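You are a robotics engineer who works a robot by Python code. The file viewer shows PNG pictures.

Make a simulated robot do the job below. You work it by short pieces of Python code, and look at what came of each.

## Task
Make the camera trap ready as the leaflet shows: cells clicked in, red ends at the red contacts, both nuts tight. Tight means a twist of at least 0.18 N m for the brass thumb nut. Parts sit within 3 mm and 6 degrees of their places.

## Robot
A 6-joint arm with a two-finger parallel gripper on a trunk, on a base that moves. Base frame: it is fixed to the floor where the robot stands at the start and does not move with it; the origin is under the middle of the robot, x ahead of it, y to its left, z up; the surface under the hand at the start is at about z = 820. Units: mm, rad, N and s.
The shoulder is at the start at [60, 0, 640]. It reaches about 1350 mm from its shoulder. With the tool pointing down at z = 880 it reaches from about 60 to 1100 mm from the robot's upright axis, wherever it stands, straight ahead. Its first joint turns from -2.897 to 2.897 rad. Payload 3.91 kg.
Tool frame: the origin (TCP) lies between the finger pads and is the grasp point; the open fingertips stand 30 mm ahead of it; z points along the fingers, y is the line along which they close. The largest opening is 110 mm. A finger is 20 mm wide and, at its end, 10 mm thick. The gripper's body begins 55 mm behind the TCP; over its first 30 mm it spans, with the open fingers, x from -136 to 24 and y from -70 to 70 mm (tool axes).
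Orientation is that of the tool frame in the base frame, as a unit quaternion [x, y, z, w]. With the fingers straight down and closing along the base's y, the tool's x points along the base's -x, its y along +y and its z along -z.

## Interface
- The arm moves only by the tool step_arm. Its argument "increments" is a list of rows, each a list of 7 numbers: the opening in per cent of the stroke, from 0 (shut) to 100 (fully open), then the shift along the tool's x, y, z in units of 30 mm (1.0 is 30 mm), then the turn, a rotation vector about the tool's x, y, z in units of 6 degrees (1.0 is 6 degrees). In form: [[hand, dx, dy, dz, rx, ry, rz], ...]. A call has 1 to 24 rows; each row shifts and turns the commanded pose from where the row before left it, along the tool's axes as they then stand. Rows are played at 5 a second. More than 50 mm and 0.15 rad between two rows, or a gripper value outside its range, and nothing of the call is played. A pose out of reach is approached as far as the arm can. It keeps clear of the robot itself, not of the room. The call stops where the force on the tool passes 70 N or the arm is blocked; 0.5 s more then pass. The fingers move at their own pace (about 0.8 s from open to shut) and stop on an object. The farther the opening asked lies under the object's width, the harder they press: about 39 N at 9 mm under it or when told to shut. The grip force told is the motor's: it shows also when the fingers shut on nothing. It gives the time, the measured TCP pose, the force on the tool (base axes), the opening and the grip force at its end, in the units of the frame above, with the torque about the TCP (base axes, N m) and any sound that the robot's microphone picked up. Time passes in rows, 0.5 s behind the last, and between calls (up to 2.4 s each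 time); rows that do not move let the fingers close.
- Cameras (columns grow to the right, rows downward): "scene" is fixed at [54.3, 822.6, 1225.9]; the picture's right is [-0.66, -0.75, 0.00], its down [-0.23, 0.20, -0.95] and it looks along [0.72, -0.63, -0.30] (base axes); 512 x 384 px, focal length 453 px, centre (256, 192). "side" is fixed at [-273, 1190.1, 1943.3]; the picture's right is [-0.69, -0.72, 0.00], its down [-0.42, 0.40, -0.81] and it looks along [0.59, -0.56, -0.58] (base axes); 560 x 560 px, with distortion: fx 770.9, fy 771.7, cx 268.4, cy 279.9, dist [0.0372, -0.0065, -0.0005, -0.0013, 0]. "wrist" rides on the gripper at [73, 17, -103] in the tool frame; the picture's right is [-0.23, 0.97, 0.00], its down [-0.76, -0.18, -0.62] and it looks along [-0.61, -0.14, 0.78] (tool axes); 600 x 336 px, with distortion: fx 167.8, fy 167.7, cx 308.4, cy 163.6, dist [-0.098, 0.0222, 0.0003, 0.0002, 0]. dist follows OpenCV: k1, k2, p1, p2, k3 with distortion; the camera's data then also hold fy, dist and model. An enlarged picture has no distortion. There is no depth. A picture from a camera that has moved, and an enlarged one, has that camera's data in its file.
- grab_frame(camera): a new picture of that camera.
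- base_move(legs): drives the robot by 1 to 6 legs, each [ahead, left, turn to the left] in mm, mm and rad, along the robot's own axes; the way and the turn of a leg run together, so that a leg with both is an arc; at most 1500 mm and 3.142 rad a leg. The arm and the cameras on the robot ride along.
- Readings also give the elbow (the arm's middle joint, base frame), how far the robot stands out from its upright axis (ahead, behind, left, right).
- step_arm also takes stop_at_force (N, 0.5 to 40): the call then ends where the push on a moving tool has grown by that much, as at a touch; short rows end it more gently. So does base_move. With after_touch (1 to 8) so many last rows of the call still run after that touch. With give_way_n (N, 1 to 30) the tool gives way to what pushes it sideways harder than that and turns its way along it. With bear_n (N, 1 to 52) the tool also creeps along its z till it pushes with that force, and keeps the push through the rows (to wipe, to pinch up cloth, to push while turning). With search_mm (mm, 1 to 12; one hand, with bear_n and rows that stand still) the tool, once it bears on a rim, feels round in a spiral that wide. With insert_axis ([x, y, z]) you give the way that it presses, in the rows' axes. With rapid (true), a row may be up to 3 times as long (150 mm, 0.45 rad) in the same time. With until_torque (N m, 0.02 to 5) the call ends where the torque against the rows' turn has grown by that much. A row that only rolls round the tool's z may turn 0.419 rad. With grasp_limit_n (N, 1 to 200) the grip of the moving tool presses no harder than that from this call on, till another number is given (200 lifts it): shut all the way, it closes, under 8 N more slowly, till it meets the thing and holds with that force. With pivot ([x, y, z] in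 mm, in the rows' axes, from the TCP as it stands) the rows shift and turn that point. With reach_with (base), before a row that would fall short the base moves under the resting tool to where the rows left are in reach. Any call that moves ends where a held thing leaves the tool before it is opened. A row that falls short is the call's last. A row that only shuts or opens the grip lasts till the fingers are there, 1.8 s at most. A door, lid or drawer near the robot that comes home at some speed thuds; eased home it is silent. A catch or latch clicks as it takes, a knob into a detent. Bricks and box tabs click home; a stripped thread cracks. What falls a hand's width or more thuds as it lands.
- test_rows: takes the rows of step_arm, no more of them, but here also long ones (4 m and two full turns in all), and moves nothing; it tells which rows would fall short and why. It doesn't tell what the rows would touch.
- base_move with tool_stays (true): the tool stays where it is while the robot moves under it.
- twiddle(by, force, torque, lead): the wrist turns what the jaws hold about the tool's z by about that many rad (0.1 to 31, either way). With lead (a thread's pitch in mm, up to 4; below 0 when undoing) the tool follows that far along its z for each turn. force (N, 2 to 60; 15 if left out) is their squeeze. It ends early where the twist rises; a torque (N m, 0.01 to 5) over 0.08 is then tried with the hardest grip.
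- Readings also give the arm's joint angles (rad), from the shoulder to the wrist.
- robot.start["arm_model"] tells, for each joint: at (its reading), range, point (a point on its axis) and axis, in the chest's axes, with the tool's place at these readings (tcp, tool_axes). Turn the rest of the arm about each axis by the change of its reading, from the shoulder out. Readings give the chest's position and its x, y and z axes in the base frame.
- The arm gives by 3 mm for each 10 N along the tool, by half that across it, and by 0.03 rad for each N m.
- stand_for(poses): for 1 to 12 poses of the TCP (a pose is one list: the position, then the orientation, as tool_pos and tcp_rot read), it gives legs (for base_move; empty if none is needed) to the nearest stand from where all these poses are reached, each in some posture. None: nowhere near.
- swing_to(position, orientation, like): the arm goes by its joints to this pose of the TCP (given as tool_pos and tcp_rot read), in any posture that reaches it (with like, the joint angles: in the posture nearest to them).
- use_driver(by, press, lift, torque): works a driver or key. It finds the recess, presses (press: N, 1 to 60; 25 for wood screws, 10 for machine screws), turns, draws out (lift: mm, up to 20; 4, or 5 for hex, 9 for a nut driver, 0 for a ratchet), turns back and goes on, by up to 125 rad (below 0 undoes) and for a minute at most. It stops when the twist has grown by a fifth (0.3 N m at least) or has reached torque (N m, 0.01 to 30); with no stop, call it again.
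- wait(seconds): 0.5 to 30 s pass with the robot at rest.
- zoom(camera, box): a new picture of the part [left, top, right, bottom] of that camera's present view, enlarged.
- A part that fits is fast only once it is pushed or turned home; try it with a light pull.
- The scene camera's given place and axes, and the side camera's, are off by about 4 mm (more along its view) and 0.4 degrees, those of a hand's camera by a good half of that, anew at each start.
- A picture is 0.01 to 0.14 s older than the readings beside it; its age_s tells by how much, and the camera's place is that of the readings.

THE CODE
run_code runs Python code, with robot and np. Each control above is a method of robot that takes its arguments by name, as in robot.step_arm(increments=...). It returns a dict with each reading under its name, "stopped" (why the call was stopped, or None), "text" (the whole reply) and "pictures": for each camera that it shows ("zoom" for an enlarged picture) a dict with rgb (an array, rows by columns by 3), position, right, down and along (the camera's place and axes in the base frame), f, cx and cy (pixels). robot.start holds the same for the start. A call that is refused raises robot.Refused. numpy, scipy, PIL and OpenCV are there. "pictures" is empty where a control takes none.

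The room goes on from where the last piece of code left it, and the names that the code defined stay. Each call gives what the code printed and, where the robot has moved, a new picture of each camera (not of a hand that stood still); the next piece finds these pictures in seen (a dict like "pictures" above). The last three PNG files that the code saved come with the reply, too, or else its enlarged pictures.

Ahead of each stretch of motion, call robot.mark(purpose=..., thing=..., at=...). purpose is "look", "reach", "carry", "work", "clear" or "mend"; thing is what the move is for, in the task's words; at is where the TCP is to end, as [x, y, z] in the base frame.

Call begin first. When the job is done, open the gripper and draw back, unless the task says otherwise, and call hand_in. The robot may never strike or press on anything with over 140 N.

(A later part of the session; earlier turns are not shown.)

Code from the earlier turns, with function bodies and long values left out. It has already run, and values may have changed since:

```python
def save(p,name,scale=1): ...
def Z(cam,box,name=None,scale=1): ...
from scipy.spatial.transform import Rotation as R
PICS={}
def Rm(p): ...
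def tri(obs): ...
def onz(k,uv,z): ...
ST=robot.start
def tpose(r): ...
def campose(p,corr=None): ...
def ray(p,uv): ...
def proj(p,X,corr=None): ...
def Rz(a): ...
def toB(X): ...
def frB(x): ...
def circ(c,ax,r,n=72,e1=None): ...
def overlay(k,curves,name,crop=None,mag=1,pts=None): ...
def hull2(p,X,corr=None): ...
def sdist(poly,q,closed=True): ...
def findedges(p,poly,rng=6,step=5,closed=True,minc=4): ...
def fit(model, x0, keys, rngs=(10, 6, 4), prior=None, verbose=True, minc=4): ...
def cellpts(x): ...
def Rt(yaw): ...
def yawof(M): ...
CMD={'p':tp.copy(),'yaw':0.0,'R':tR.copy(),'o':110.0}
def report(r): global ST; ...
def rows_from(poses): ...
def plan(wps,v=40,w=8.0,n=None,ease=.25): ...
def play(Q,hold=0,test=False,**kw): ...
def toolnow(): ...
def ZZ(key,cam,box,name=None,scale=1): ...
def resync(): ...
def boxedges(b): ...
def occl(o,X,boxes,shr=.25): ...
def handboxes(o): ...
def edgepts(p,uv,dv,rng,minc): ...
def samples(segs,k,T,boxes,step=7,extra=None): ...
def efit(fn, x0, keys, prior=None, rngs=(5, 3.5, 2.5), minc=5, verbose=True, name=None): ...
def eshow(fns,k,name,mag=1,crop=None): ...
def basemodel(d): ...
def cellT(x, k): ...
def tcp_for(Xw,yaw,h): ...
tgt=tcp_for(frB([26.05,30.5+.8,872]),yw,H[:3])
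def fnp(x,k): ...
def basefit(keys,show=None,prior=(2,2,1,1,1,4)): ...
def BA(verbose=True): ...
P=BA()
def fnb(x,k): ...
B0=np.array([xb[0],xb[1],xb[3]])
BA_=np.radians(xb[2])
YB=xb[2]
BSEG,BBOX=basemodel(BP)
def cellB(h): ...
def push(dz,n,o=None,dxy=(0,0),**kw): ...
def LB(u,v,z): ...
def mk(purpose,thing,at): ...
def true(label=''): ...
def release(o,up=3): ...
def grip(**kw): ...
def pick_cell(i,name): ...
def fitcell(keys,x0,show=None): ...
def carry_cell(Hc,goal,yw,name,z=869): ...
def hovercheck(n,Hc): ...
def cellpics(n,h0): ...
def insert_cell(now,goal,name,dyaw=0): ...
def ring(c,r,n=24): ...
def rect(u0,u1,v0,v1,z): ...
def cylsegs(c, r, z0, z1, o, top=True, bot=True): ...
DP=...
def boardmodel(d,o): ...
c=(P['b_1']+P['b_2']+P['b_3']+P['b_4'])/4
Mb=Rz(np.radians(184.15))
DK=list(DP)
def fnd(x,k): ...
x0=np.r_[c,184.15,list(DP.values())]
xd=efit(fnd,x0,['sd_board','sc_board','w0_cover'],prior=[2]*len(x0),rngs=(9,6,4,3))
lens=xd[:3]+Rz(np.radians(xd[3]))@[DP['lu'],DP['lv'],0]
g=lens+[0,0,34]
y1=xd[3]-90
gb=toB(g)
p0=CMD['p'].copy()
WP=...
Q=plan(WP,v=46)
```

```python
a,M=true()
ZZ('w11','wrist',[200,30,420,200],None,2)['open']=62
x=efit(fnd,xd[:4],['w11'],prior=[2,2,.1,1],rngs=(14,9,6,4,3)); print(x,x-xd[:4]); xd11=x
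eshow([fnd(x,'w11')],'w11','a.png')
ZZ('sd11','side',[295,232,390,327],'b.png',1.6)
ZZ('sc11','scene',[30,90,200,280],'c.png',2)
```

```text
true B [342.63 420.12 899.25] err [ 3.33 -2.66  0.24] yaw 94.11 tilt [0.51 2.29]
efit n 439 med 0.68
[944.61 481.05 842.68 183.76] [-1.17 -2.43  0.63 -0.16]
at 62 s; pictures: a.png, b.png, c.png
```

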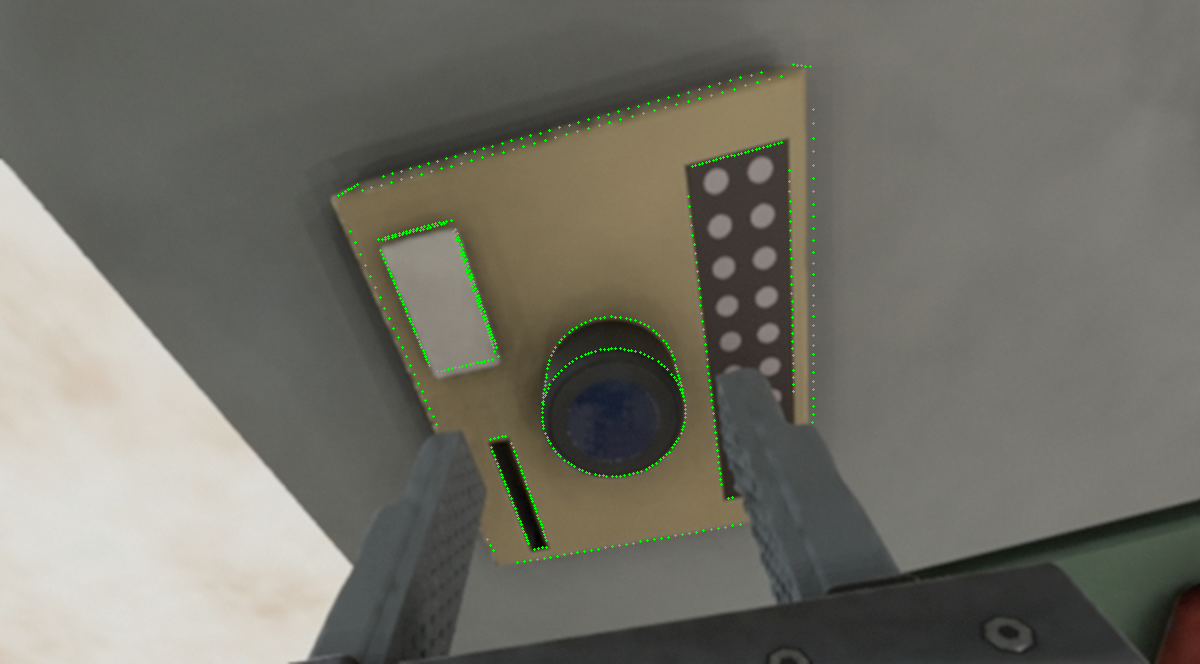

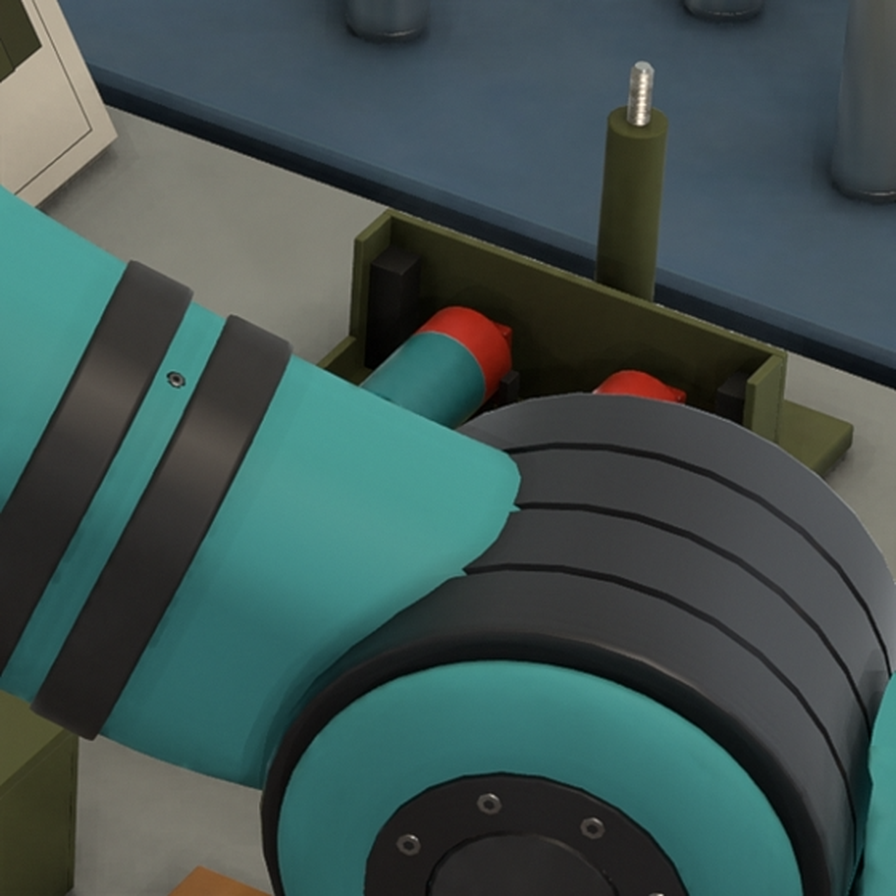

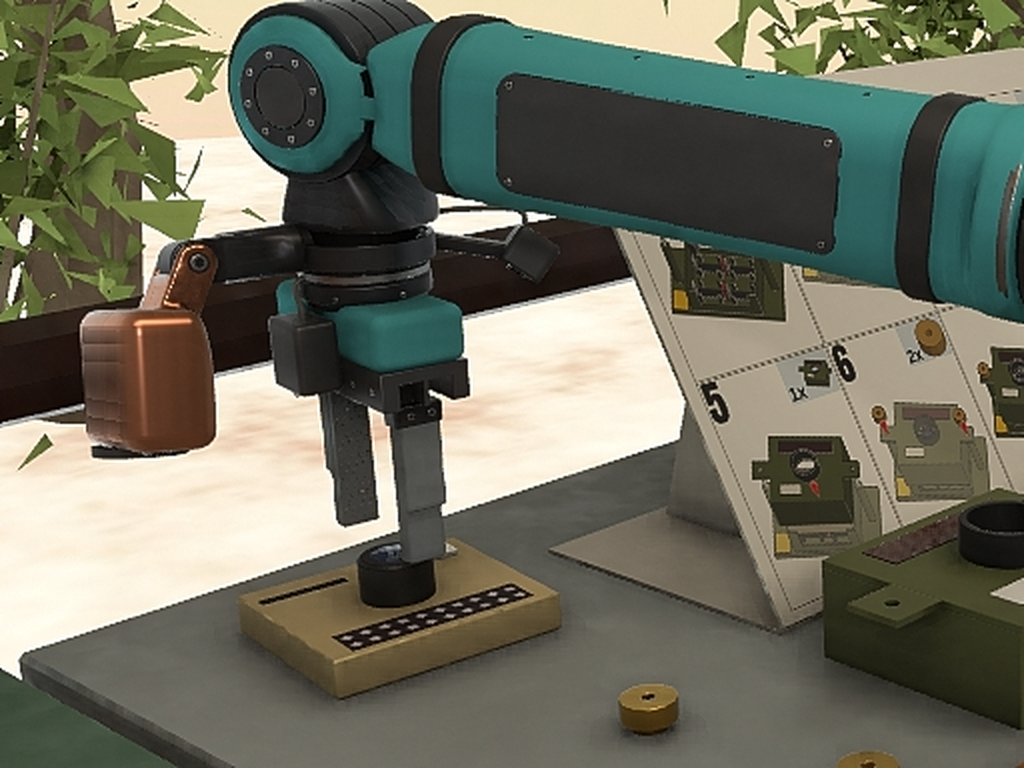

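```python
print(ST['elbow'],ST['joint angles'])
DP.update(lu=0,lv=0); DK=[k for k in DP if k not in('lu','lv')]
for k in('su0','su1','eu0','eu1','wu0','wu1'): DP[k]+=1.0
for k in('sv0','sv1','wv0','wv1'): DP[k]-=.5
def fnd2(x,k):
    y=np.r_[x[:4],x[7:]]
    if k=='w11': y=y.copy(); y[:3]+=x[4:7]
    return fnd(y,k)
x0=np.r_[lens,xd[3],-1.2,-2.4,.6,[DP[k] for k in DK]]
x=efit(fnd2,x0,['sd_board','sc_board','w0_cover','w11'],prior=[2]*len(x0),rngs=(8,6,4,3))
print(x[:7],{k:round(float(v),2) for k,v in zip(DK,x[7:])}); DP.update(zip(DK,x[7:])); xd=x[:4].copy(); xd11=xd.copy(); xd11[:3]+=x[4:7]
eshow([fnd(xd11,'w11')],'w11','a.png')
a,M=toolnow(); print('lens in tool',M.T@(xd11[:3]-a))
g=xd11[:3]+[0,0,33.5]; resync(); y1=xd[3]-90
r=play(plan([(g+[0,0,14],y1,60),(g,y1,56)],n=4),hold=1); a,M=true()
if not r['stopped'] and np.linalg.norm(a-g)<3: grip()
```

```text
[468.7, 220.5, 1011.0] [-0.496, 0.822, 0.0, 0.644, 0.005, 1.669, -1.145]
efit n 1945 med 0.75
[946.52 483.27 842.05 183.95  -0.89  -2.18   0.72] {'hu': 56.03, 'hv': 61.92, 'h': 19.64, 'lr': 18.79, 'lh': 21.56, 'su0': -41.79, 'su1': -35.19, 'sv0': -57.21, 'sv1': -10.43, 'eu0': 27.62, 'eu1': 51.35, 'ev': 49.84, 'wu0': -48.29, 'wu1': -28.97, 'wv0': 14.27, 'wv1': 50.08, 'wz': 3.4}
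lens in tool [-0.19  5.11 59.53]
t 63.3 stop None | pos [944.1 480.5 875.8] B [336.04 420.85 872.75] yaw 93.65 tilt(mrad) [-2.83 -0.09] | F [-0.1, 0.6, -0.8] T [-0.02, 0.01, 0.01] | w 55.8 g 0.1 | err [-1.52 -0.59 -0.46]
 true B [337.37 421.58 873.25] err [-0.28  0.46  0.04] yaw 93.78 tilt [-0.22 -1.54]
t 64.1 stop None | pos [943.1 480.5 877.7] B [335.06 421.05 874.65] yaw 93.65 tilt(mrad) [-1.46  1.37] | F [0.7, 0.4, 2.8] T [0.11, 0.0, -0.05] | w 37.2 g 38.5 | err [-2.52 -0.59  1.44]
    mean force: [0.28, -0.41, 0.91]
at 64 s; pictures: scene, wrist, side, a.png
```

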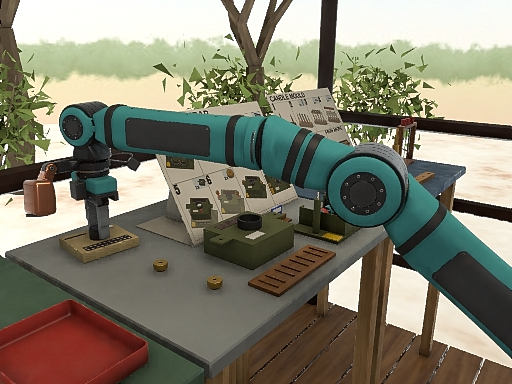

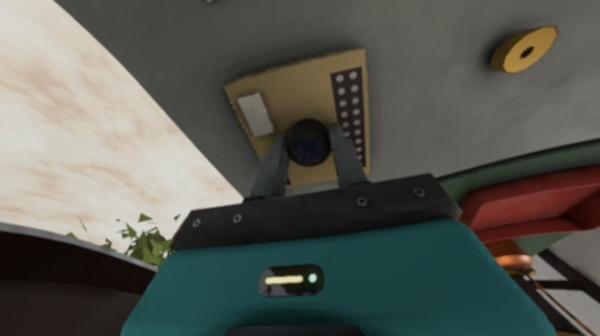

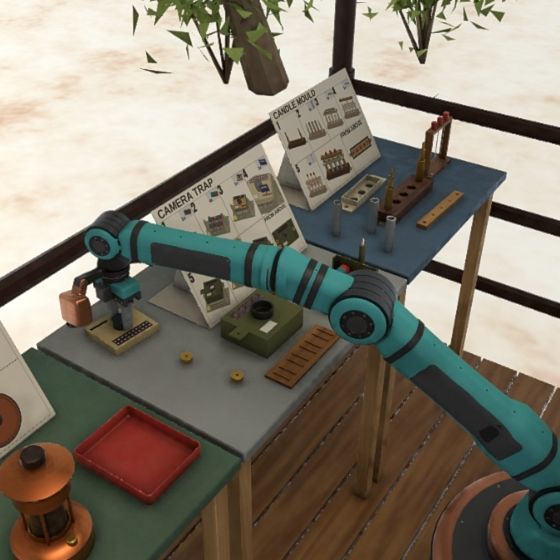

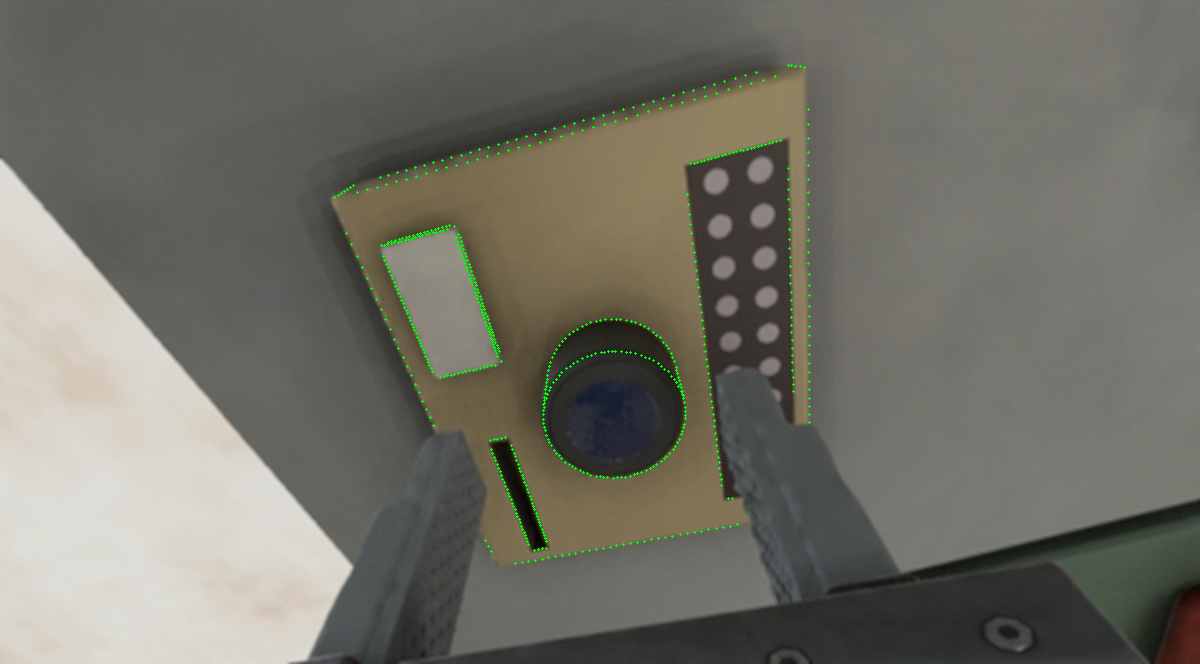

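```python
a,M=true()
ZZ('w12','wrist',[200,30,420,200],None,2)['open']=37
def inhand(model,k,T0,prior=(2,2,1,6,6,15),rngs=(12,8,5,3),show=None):
    a,M=PICS[k]['tool']
    def f(x,k):
        T=(T0[0]+x[:3],R.from_rotvec(x[3:]*1e-3).as_matrix()@T0[1]); o=(campose(PICS[k])[0]-T[0])@T[1]; segs,bx=model(o); return segs,T,bx
    x=efit(f,np.zeros(6),[k],prior=prior,rngs=rngs); T=f(x,k)[1]
    if show: eshow([f(x,k)],k,show)
    print('shift',x,'in tool',M.T@(T[0]-a),'yaw',np.degrees(np.arctan2(T[1][1,0],T[1][0,0]))); return M.T@(T[0]-a),M.T@T[1],T
Hb,HbR,_=inhand(lambda o:boardmodel(DP,o),'w12',(xd11[:3],Rz(np.radians(xd11[3]))),prior=(2,2,.3,2,2,15),show='a.png')
def boxpts(b,n=4):
    g=np.stack(np.meshgrid(*[np.linspace(b[0][i],b[1][i],n) for i in range(3)]),-1).reshape(-1,3); return g
HAND=lambda o:np.vstack([boxpts(b) for b in handboxes(max(o,10))]+[boxpts([(55,-3,-125),(98,40,-83)])])
LF=np.array([[*toB(P['lf_BL'])],[*toB(P['lf_BR'])],[*toB(P['lf_TR'])],[*toB(P['lf_TL'])]])
s,t=np.meshgrid(np.linspace(0,1,60),np.linspace(0,1,50)); s=s.ravel()[:,None]; t=t.ravel()[:,None]
LFP=(LF[0]*(1-s)+LF[1]*s)*(1-t)+(LF[3]*(1-s)+LF[2]*s)*t
from scipy.spatial import cKDTree
OBST={'leaflet':LFP,'studs':np.array([(0,s*89,z) for s in(1,-1) for z in np.arange(830,926,2.)]),'tube':np.array([(-7,-225,z) for z in np.arange(830,921,3.)]),
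      'cover':toB(np.array([726.2,248.7,0]))*[1,1,0]+boxpts([(-66,-90,820),(66,90,890)],14)}
def clearance(Q,held=None,skip=()):
    out={}
    for n,O in OBST.items():
        if n in skip: continue
        tr=cKDTree(O); best=(1e9,0)
        for i,q in enumerate(Q):
            X=HAND(q[4]) if held is None else np.vstack([HAND(q[4]),held]); d=tr.query(toB(X@Rt(q[3]).T+q[:3]))[0].min(); best=min(best,(round(float(d),1),i))
        out[n]=best
    print('clearance',out)
held=boxpts([(-56,-62,-20),(56,62,0)],12)@HbR.T+Hb
relyaw=np.degrees(np.arctan2((Rt(0)@HbR)[1,0],(Rt(0)@HbR)[0,0])); y2=YB-relyaw; print(relyaw,y2)
p0=CMD['p'].copy(); y0=CMD['yaw']; f=lambda t:y0+(y2-y0)*t
tgt=tcp_for(LB(0,0,957),y2,Hb)
WP=[(p0+[0,0,14],y0-1,0),(LB(305,432,925),f(.1),0),(LB(220,432,960),f(.25),0),(LB(115,375,985),f(.43),0),(LB(35,220,998),f(.67),0),(LB(4,60,998),f(.9),0),(tgt,y2,0)]
Q=plan(WP,v=46,w=8.5,ease=.12); print(len(Q)); print(np.c_[toB(Q[:,:3]),Q[:,3]]); clearance(Q,held); play(Q,test=True)
```

```text
true B [335.94 421.37 874.62] err [-1.71  0.26  1.4 ] yaw 93.72 tilt [-2.61 -0.32]
efit n 418 med 0.71
shift [ -2.05   0.89  -0.17   0.23 -11.33  -4.  ] in tool [-1.01  0.17 35.07] yaw -176.28362578765692
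Traceback (most recent call last):
  File "code46", line 15, in <module>
    LF=np.array([[*toB(P['lf_BL'])],[*toB(P['lf_BR'])],[*toB(P['lf_TR'])],[*toB(P['lf_TL'])]])
                       ~^^^^^^^^^
KeyError: 'lf_BL'
at 64 s; pictures: a.png
```

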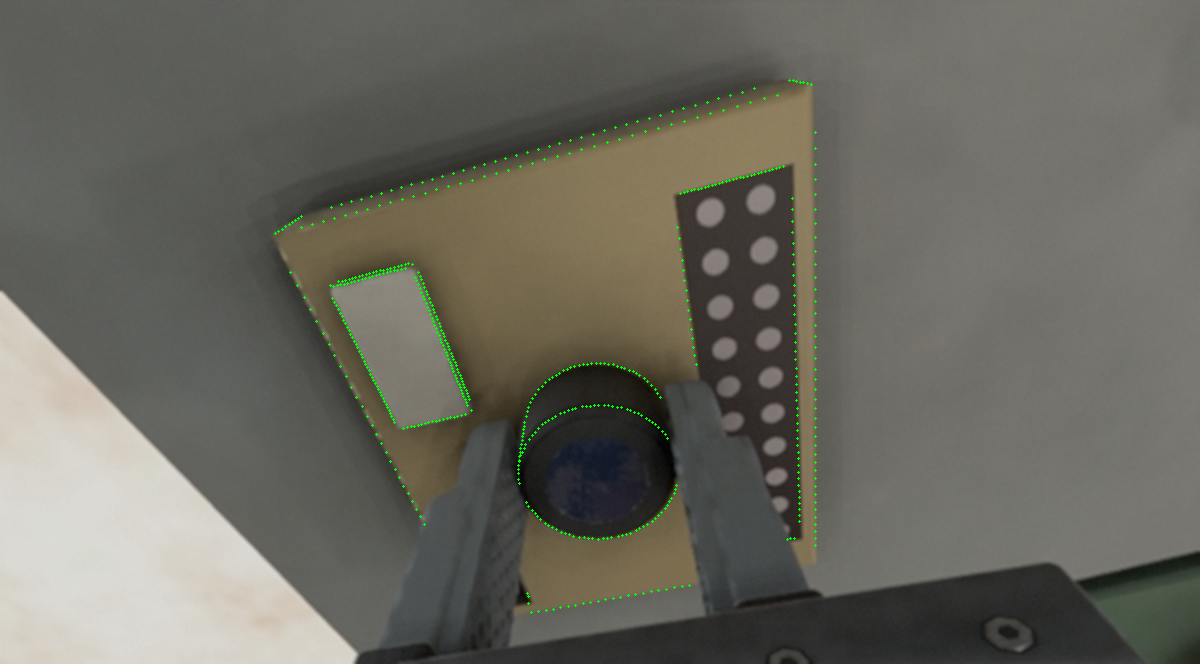

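```python
LF=np.array([[182.8,292,819],[180,-124,819],[326,-121,1082],[324,304,1083]])
s,t=np.meshgrid(np.linspace(0,1,60),np.linspace(0,1,50)); s=s.ravel()[:,None]; t=t.ravel()[:,None]
LFP=(LF[0]*(1-s)+LF[1]*s)*(1-t)+(LF[3]*(1-s)+LF[2]*s)*t
from scipy.spatial import cKDTree
OBST={'leaflet':LFP,'studs':np.array([(0,s*89,z) for s in(1,-1) for z in np.arange(830,926,2.)]),'tube':np.array([(-7,-225,z) for z in np.arange(830,921,3.)]),
      'cover':toB(np.array([726.2,248.7,0]))*[1,1,0]+boxpts([(-66,-90,820),(66,90,890)],14)}
def clearance(Q,held=None,skip=()):
    out={}
    for n,O in OBST.items():
        if n in skip: continue
        tr=cKDTree(O); best=(1e9,0)
        for i,q in enumerate(Q):
            X=HAND(q[4]) if held is None else np.vstack([HAND(q[4]),held]); d=tr.query(toB(X@Rt(q[3]).T+q[:3]))[0].min(); best=min(best,(round(float(d),1),i))
        out[n]=best
    print('clearance',out)
held=boxpts([(-56,-62,-20),(56,62,0)],12)@HbR.T+Hb
relyaw=np.degrees(np.arctan2((Rt(0)@HbR)[1,0],(Rt(0)@HbR)[0,0])); y2=YB-relyaw; print(relyaw,y2)
p0=CMD['p'].copy(); y0=CMD['yaw']; f=lambda t:y0+(y2-y0)*t
tgt=tcp_for(LB(0,0,957),y2,Hb)
WP=[(p0+[0,0,14],y0-1,0),(LB(305,432,925),f(.1),0),(LB(220,432,960),f(.25),0),(LB(115,375,985),f(.43),0),(LB(35,220,998),f(.67),0),(LB(4,60,998),f(.9),0),(tgt,y2,0)]
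Q=plan(WP,v=46,w=8.5,ease=.12); print(len(Q)); print(np.c_[toB(Q[:,:3]),Q[:,3]]); clearance(Q,held); play(Q,test=True)
```

```text
89.99441359173714 -78.24445749699933
24
[[337.65 421.12 880.96  93.51]
 [334.21 422.51 900.38  89.9 ]
 [319.42 427.93 915.29  82.75]
 [299.28 433.01 928.77  74.52]
 [273.61 434.87 941.44  66.29]
 [244.55 434.19 952.11  58.06]
 [216.52 431.51 961.08  49.83]
 [187.04 423.1  969.14  41.6 ]
 [156.3  408.07 976.32  33.37]
 [128.78 388.64 982.17  25.14]
 [108.17 366.67 986.38  16.91]
 [ 88.92 340.04 990.11   8.68]
 [ 70.26 309.28 993.45   0.45]
 [ 53.7  276.06 996.08  -7.78]
 [ 40.78 242.04 997.67 -16.01]
 [ 32.65 208.64 998.   -24.24]
 [ 25.75 174.67 998.   -32.47]
 [ 18.97 140.32 998.   -40.7 ]
 [ 12.51 106.56 998.   -48.93]
 [  6.56  74.34 998.   -57.16]
 [  1.84  44.43 997.42 -65.39]
 [  0.29  19.86 994.74 -72.53]
 [ -0.06   5.66 992.73 -76.82]
 [ -0.17   1.01 992.07 -78.24]]
clearance {'leaflet': (28.7, 1), 'studs': (17.5, 21), 'tube': (149.1, 23), 'cover': (32.5, 8)}
24 every row is in reach
at 64 s; pictures: scene, wrist, side
```

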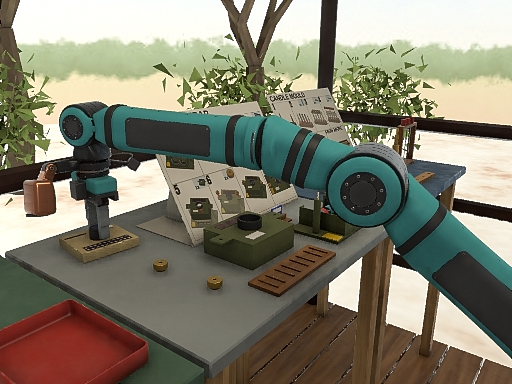

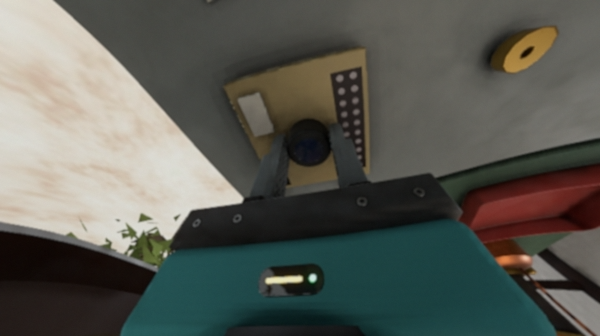

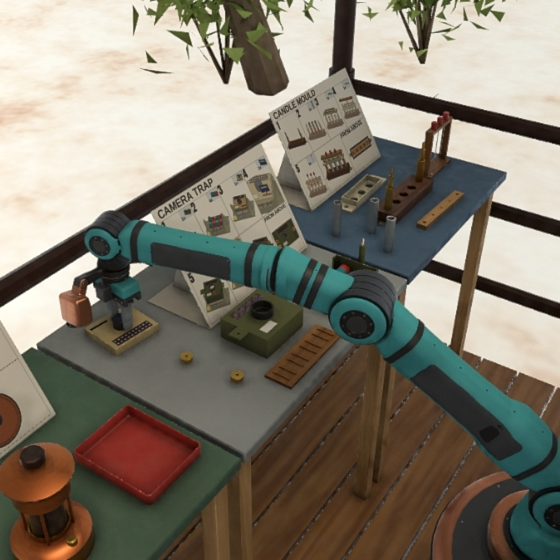

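```python
mk('carry','camera board',tcp_for(LB(0,0,881.5),y2,Hb))
r=play(Q)
if not r['stopped'] and r['gripper_width']>35:
    a,M=true(); resync()
    r=play(plan([(tcp_for(LB(0,0,925),y2,Hb),y2,0),(tcp_for(LB(0,0,899),y2,Hb),y2,0)],v=22),hold=1); true()
```

```text
t 70.1 stop None | pos [695.6   4.1 993.1] B [ -4.27   5.04 990.05] yaw -78.56 tilt(mrad) [-4.93  6.61] | F [-0.5, 0.4, -2.3] T [0.02, -0.03, -0.04] | w 37.2 g 39.0 | err [-4.84  3.11 -2.02]
 true B [ -2.98   5.8  991.29] err [-2.81  4.79 -0.78] yaw -78.31 tilt [-7.44  9.26]
t 71.5 stop None | pos [699.4  -2.4 936.6] B [ -1.87  -2.1  933.55] yaw -78.56 tilt(mrad) [ 4.93 -6.61] | F [-0.4, 0.5, -2.8] T [0.0, -0.03, 0.01] | w 37.2 g 39.3 | err [-1.04 -3.39 -0.52]
 true B [  1.48  -1.17 934.51] err [ 1.65 -2.19  0.44] yaw -78.48 tilt [ 4.54 -1.91]
at 72 s; pictures: scene, wrist, side
```

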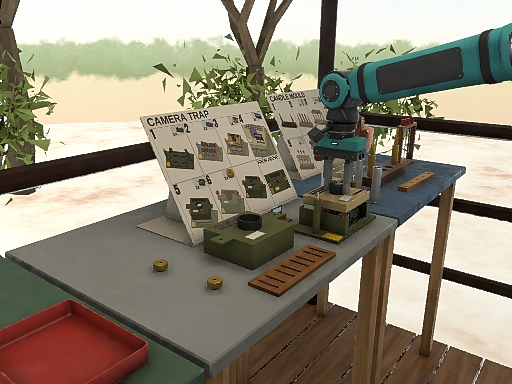

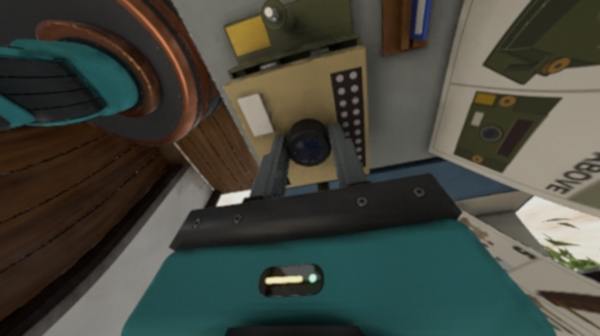

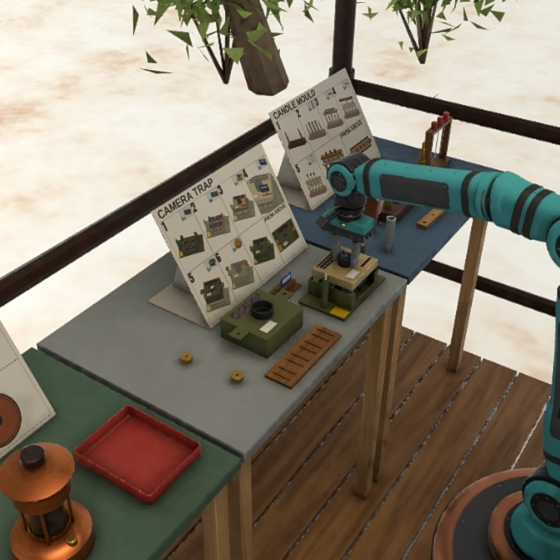

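```python
def three(n,o,wbox=[170,0,450,200],up=0):
    for k,c,box,s in((f'w{n}','wrist',wbox,2),(f'sc{n}','scene',[290,165-up,385,250-up],2),(f'sd{n}','side',[295,232-up,390,327-up],1.6)): ZZ(k,c,box,None,s)['open']=o
three(13,37)
a,M=true()
def posefit(model,keys,T0,prior=(2,2,2,6,6,15),rngs=(10,7,5,3),extra=[]):
    def f(x,k):
        T=(T0[0]+x[:3],R.from_rotvec(x[3:]*1e-3).as_matrix()@T0[1]); o=(campose(PICS[k])[0]-T[0])@T[1]; segs,bx=model(o)
        return segs,T,bx+[(toW(b)-T[0])@T[1] for b in extra]
    x=efit(f,np.zeros(6),keys,prior=prior,rngs=rngs); T=f(x,keys[0])[1]
    print(keys,'B',toB(T[0]),'rot vs base (deg)',np.degrees(R.from_matrix(Rz(-BA_)@T[1]).as_rotvec())); return T,(lambda k:f(x,k))
toW=frB
POSTS=[np.array([(-9,s*89-9,828),(9,s*89+9,926)],float) for s in(1,-1)]
T0=(a+M@Hb,M@HbR); print('by pose',toB(T0[0]))
Tw,fw=posefit(lambda o:boardmodel(DP,o),['w13'],T0); Tf,ff=posefit(lambda o:boardmodel(DP,o),['sc13','sd13'],T0,extra=POSTS)
eshow([fw('w13'),(BSEG,(B0,Rz(BA_)),BBOX+[np.array([(-56,-62,879),(56,62,899.)])])],'w13','a.png'); eshow([ff('sc13')],'sc13','b.png'); eshow([ff('sd13')],'sd13','c.png')
```

```text
true B [  1.48  -1.17 934.51] err [ 1.65 -2.19  0.44] yaw -78.48 tilt [ 4.54 -1.91]
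by pose [  1.79  -2.28 899.44]
efit n 395 med 0.66
['w13'] B [  1.96  -2.21 899.79] rot vs base (deg) [ 0.06  0.41 -0.12]
efit n 823 med 1.02
['sc13', 'sd13'] B [ -0.12  -2.75 900.15] rot vs base (deg) [-0.44 -0.23 -0.17]
at 72 s; pictures: a.png, b.png, c.png
```

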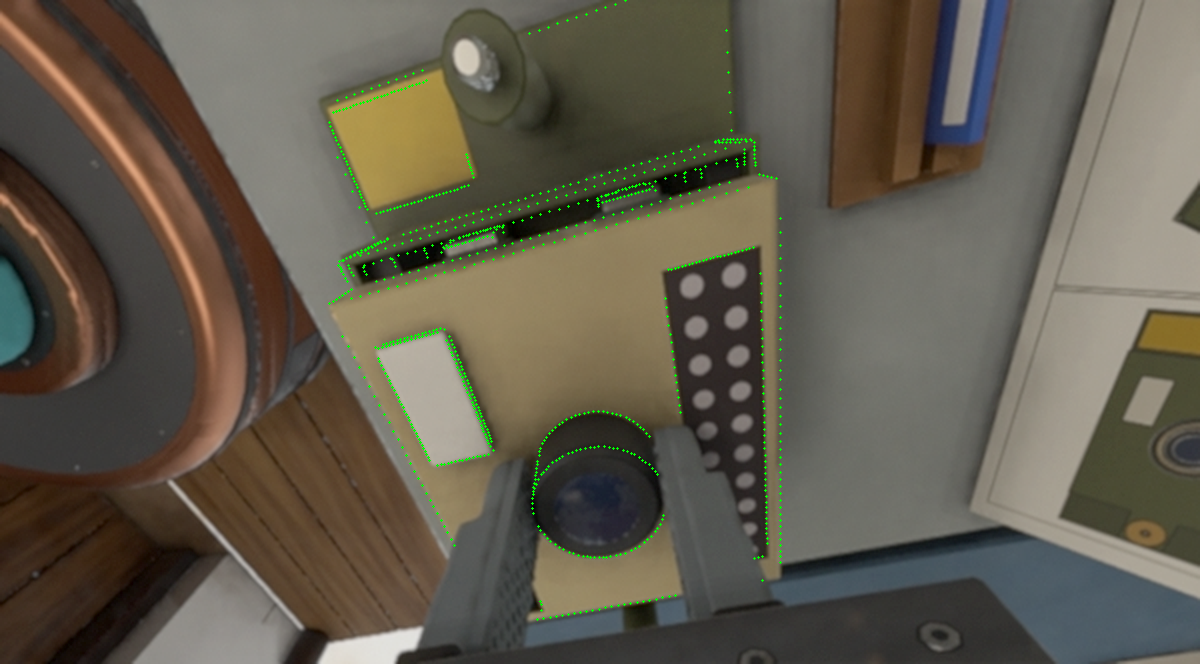

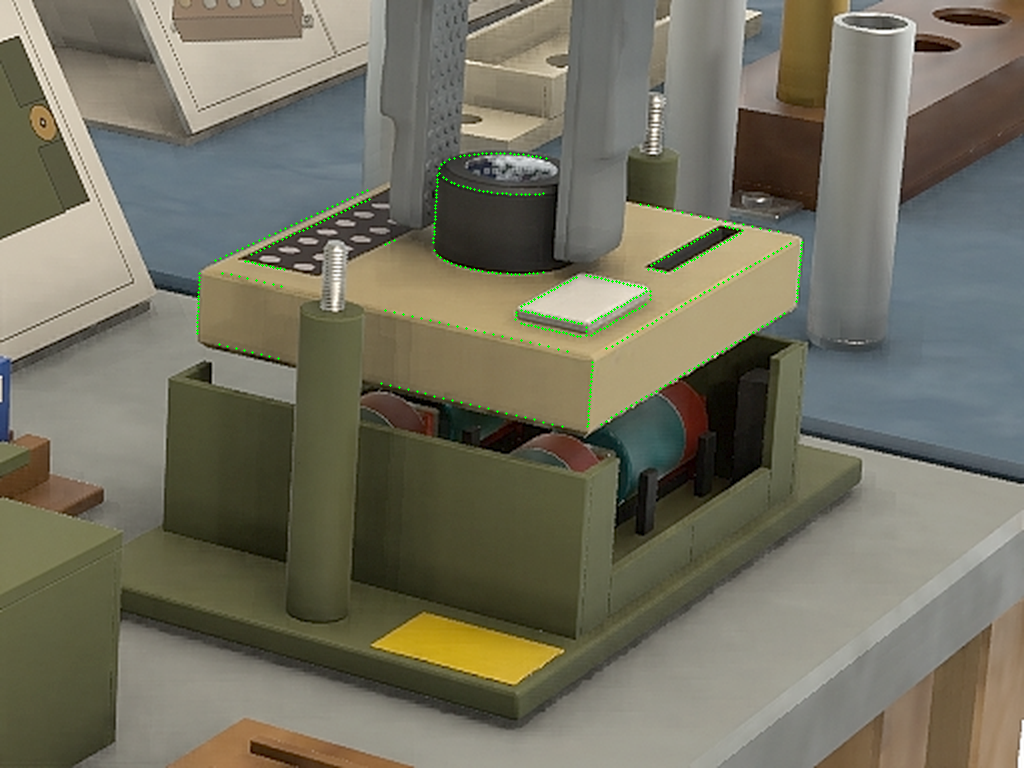

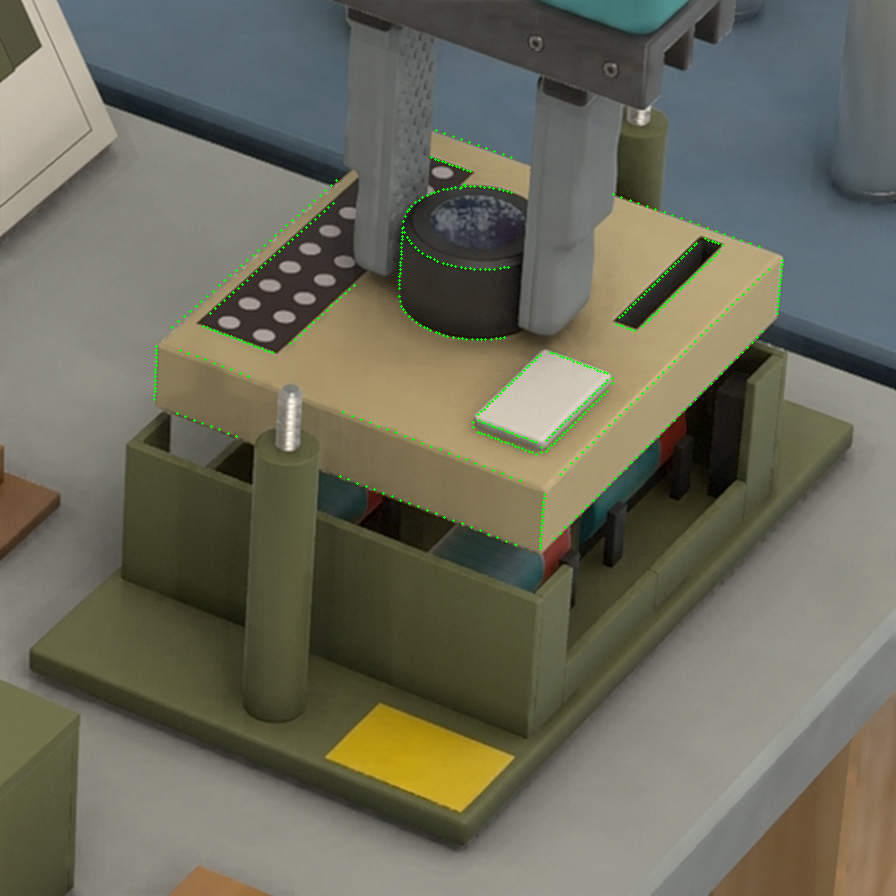

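```python
PICS['w13']['held']=[np.array([(-64,-57,34),(62,57,56.)])]
Tb=basefit(['w13'],'a.png',prior=(4,4,1,1,1,4)); print('board in base by wrist',(Tw[0]-Tb[0])@Tb[1])
```

```text
efit n 254 med 0.73
base shift (B axes) [ 1.02  1.17 -0.05] [ 6.22  0.04 -3.58]
board in base by wrist [  1.01  -3.07 899.86]
at 72 s; pictures: a.png
```

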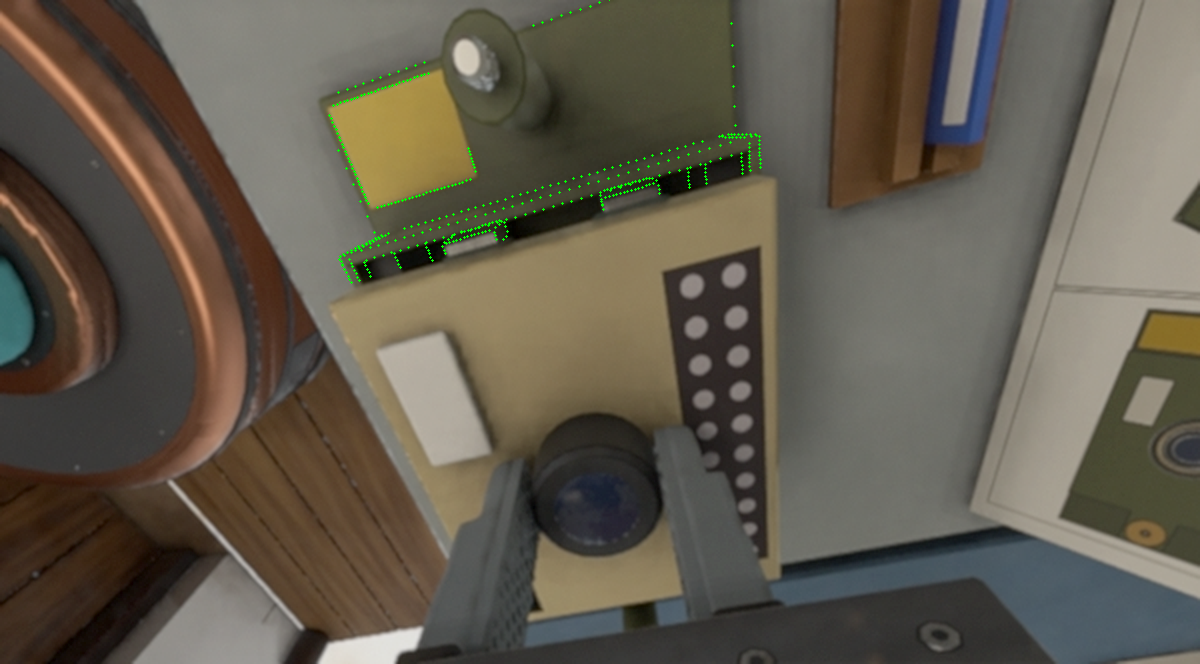

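```python
now=np.array([.5,-2.75,900]); d=lambda z:CMD['p']+Rz(BA_)@(np.r_[0,0,z]-now); y=CMD['yaw']+.15
Q=np.array([[*d(z),y,0] for z in (899,896.5,894,891,888,885,882,880,878.5)])
r=play(Q,stop_at_force=8); a,M=true(); print(toB(a+M@Hb))
```

```text
t 73.4 stop stopped in row 7: the force on the tool changed by as much as was asked; the commanded pose now lies on the row's line, as far along as the tool got | pos [698.3   0.7 928. ] B [ -2.32   1.16 924.95] yaw -78.72 tilt(mrad) [ 9.  -4.8] | F [1.3, 0.3, -2.9] T [0.02, -0.06, -0.06] | w 37.2 g 38.5 | err [-1.09 -2.89 12.38]
    stopped in row 7: the force on the tool changed by as much as was asked; the commanded pose now lies on the row's line, as far along as the tool got
 true B [ -0.79   1.47 926.57] err [0. 0. 0.] yaw -78.52 tilt [ 7.48 -2.7 ]
[ -0.39   0.31 891.5 ]
at 73 s; pictures: scene, wrist, side
```

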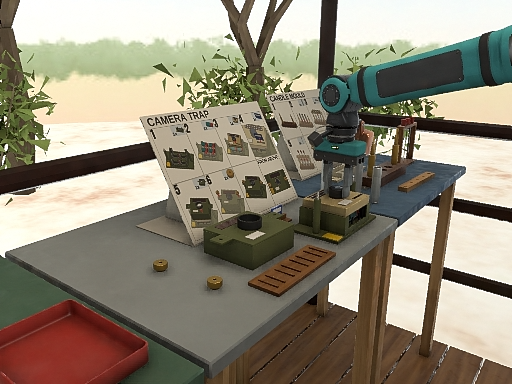

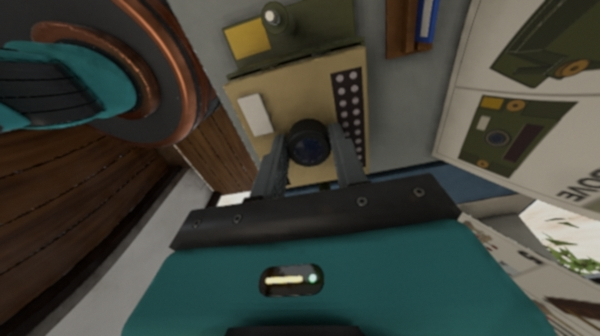

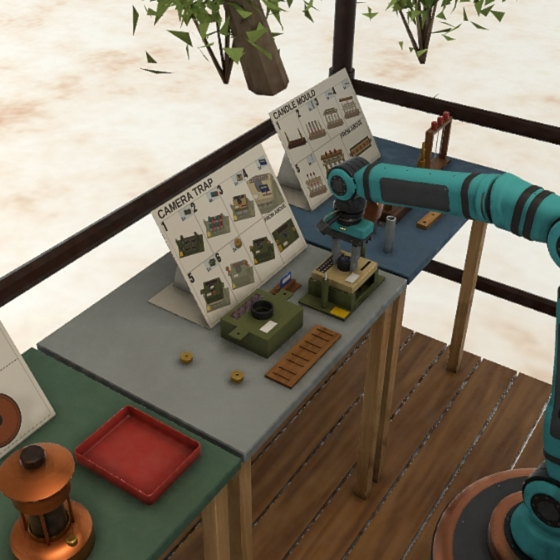

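```python
three(14,37); a,M=true(); T0=(a+M@Hb,M@HbR)
WALLS=[b for b in BBOX[1:] if b[:,2].max()>870 and b[:,2].max()<875]
Tf,ff=posefit(lambda o:boardmodel(DP,o),['sc14','sd14'],T0,extra=POSTS+WALLS)
eshow([ff('sc14')],'sc14','a.png')
ZZ('sd_card','side',[258,255,318,315],'b.png',1.6)['open']=37
ZZ('sc_card','scene',[255,190,315,235],'c.png',2)['open']=37
```

```text
true B [ -0.79   1.47 926.57] err [0. 0. 0.] yaw -78.52 tilt [ 7.48 -2.7 ]
efit n 798 med 1.02
['sc14', 'sd14'] B [ -1.45  -0.29 891.32] rot vs base (deg) [-0.34 -0.13 -0.38]
at 73 s; pictures: a.png, b.png, c.png
```

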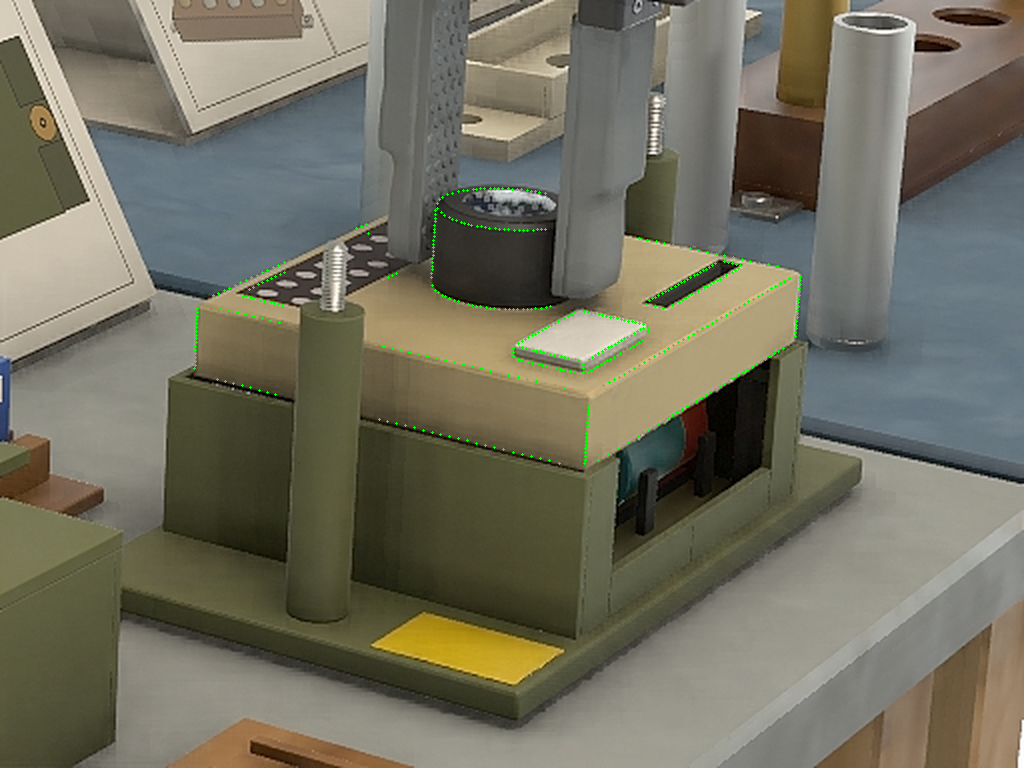

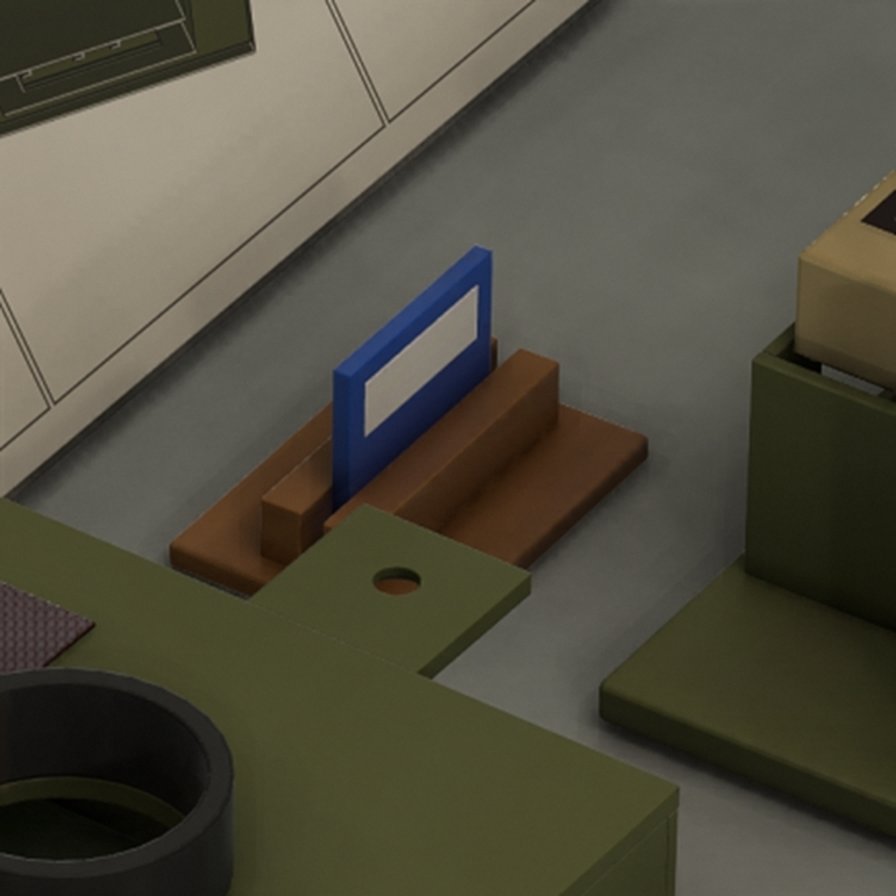

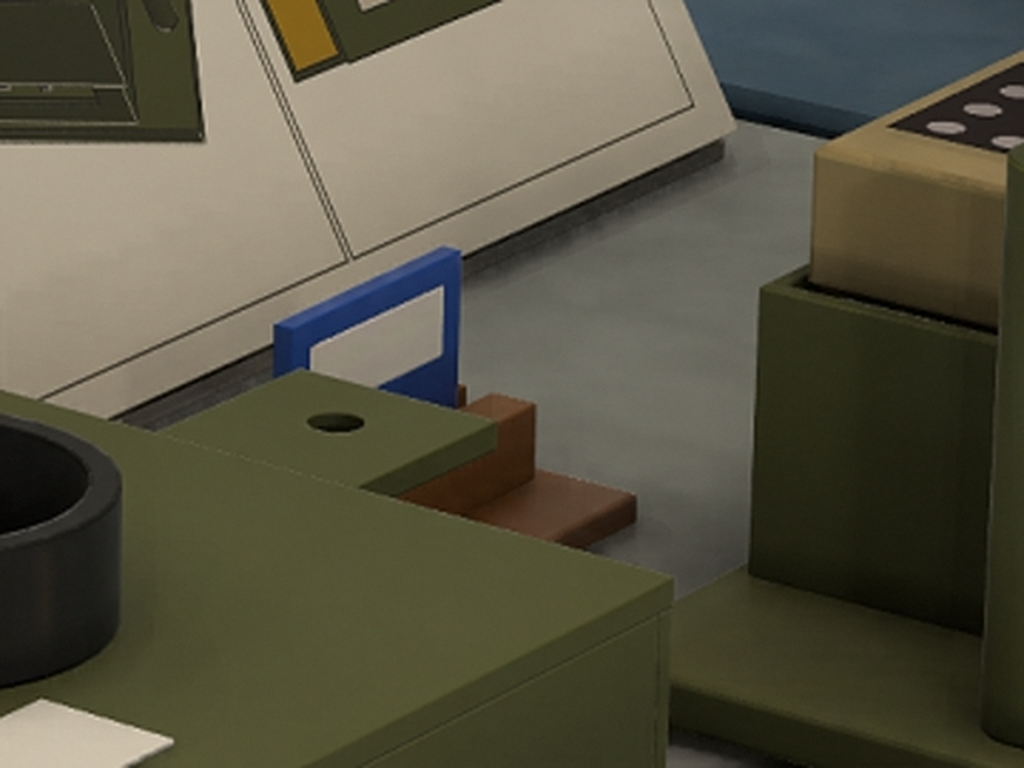

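```python
ZZ('t','side',[305,265,367,305],'a.png',1.8)
ZZ('t','wrist',[215,25,385,100],'b.png',2)
PICS['w14']['held']=[np.array([(-64,-57,34),(62,57,56.)])]
Tw,fw=posefit(lambda o:boardmodel(DP,o),['w14'],T0) ; Tb=basefit(['w14'],prior=(4,4,1,1,1,4)); print('board in base by wrist',(Tw[0]-Tb[0])@Tb[1])
ZZ('t','side',[355,250,390,285],'c.png',1.4)
```

```text
efit n 102 med 0.27
['w14'] B [ -0.91  -0.33 890.43] rot vs base (deg) [-0.17  0.64 -0.54]
efit n 161 med 0.64
base shift (B axes) [-0.78 -0.02 -6.57] [79.02 -0.02  0.07]
board in base by wrist [  0.62   3.33 896.88]
at 73 s; pictures: a.png, b.png, c.png
```

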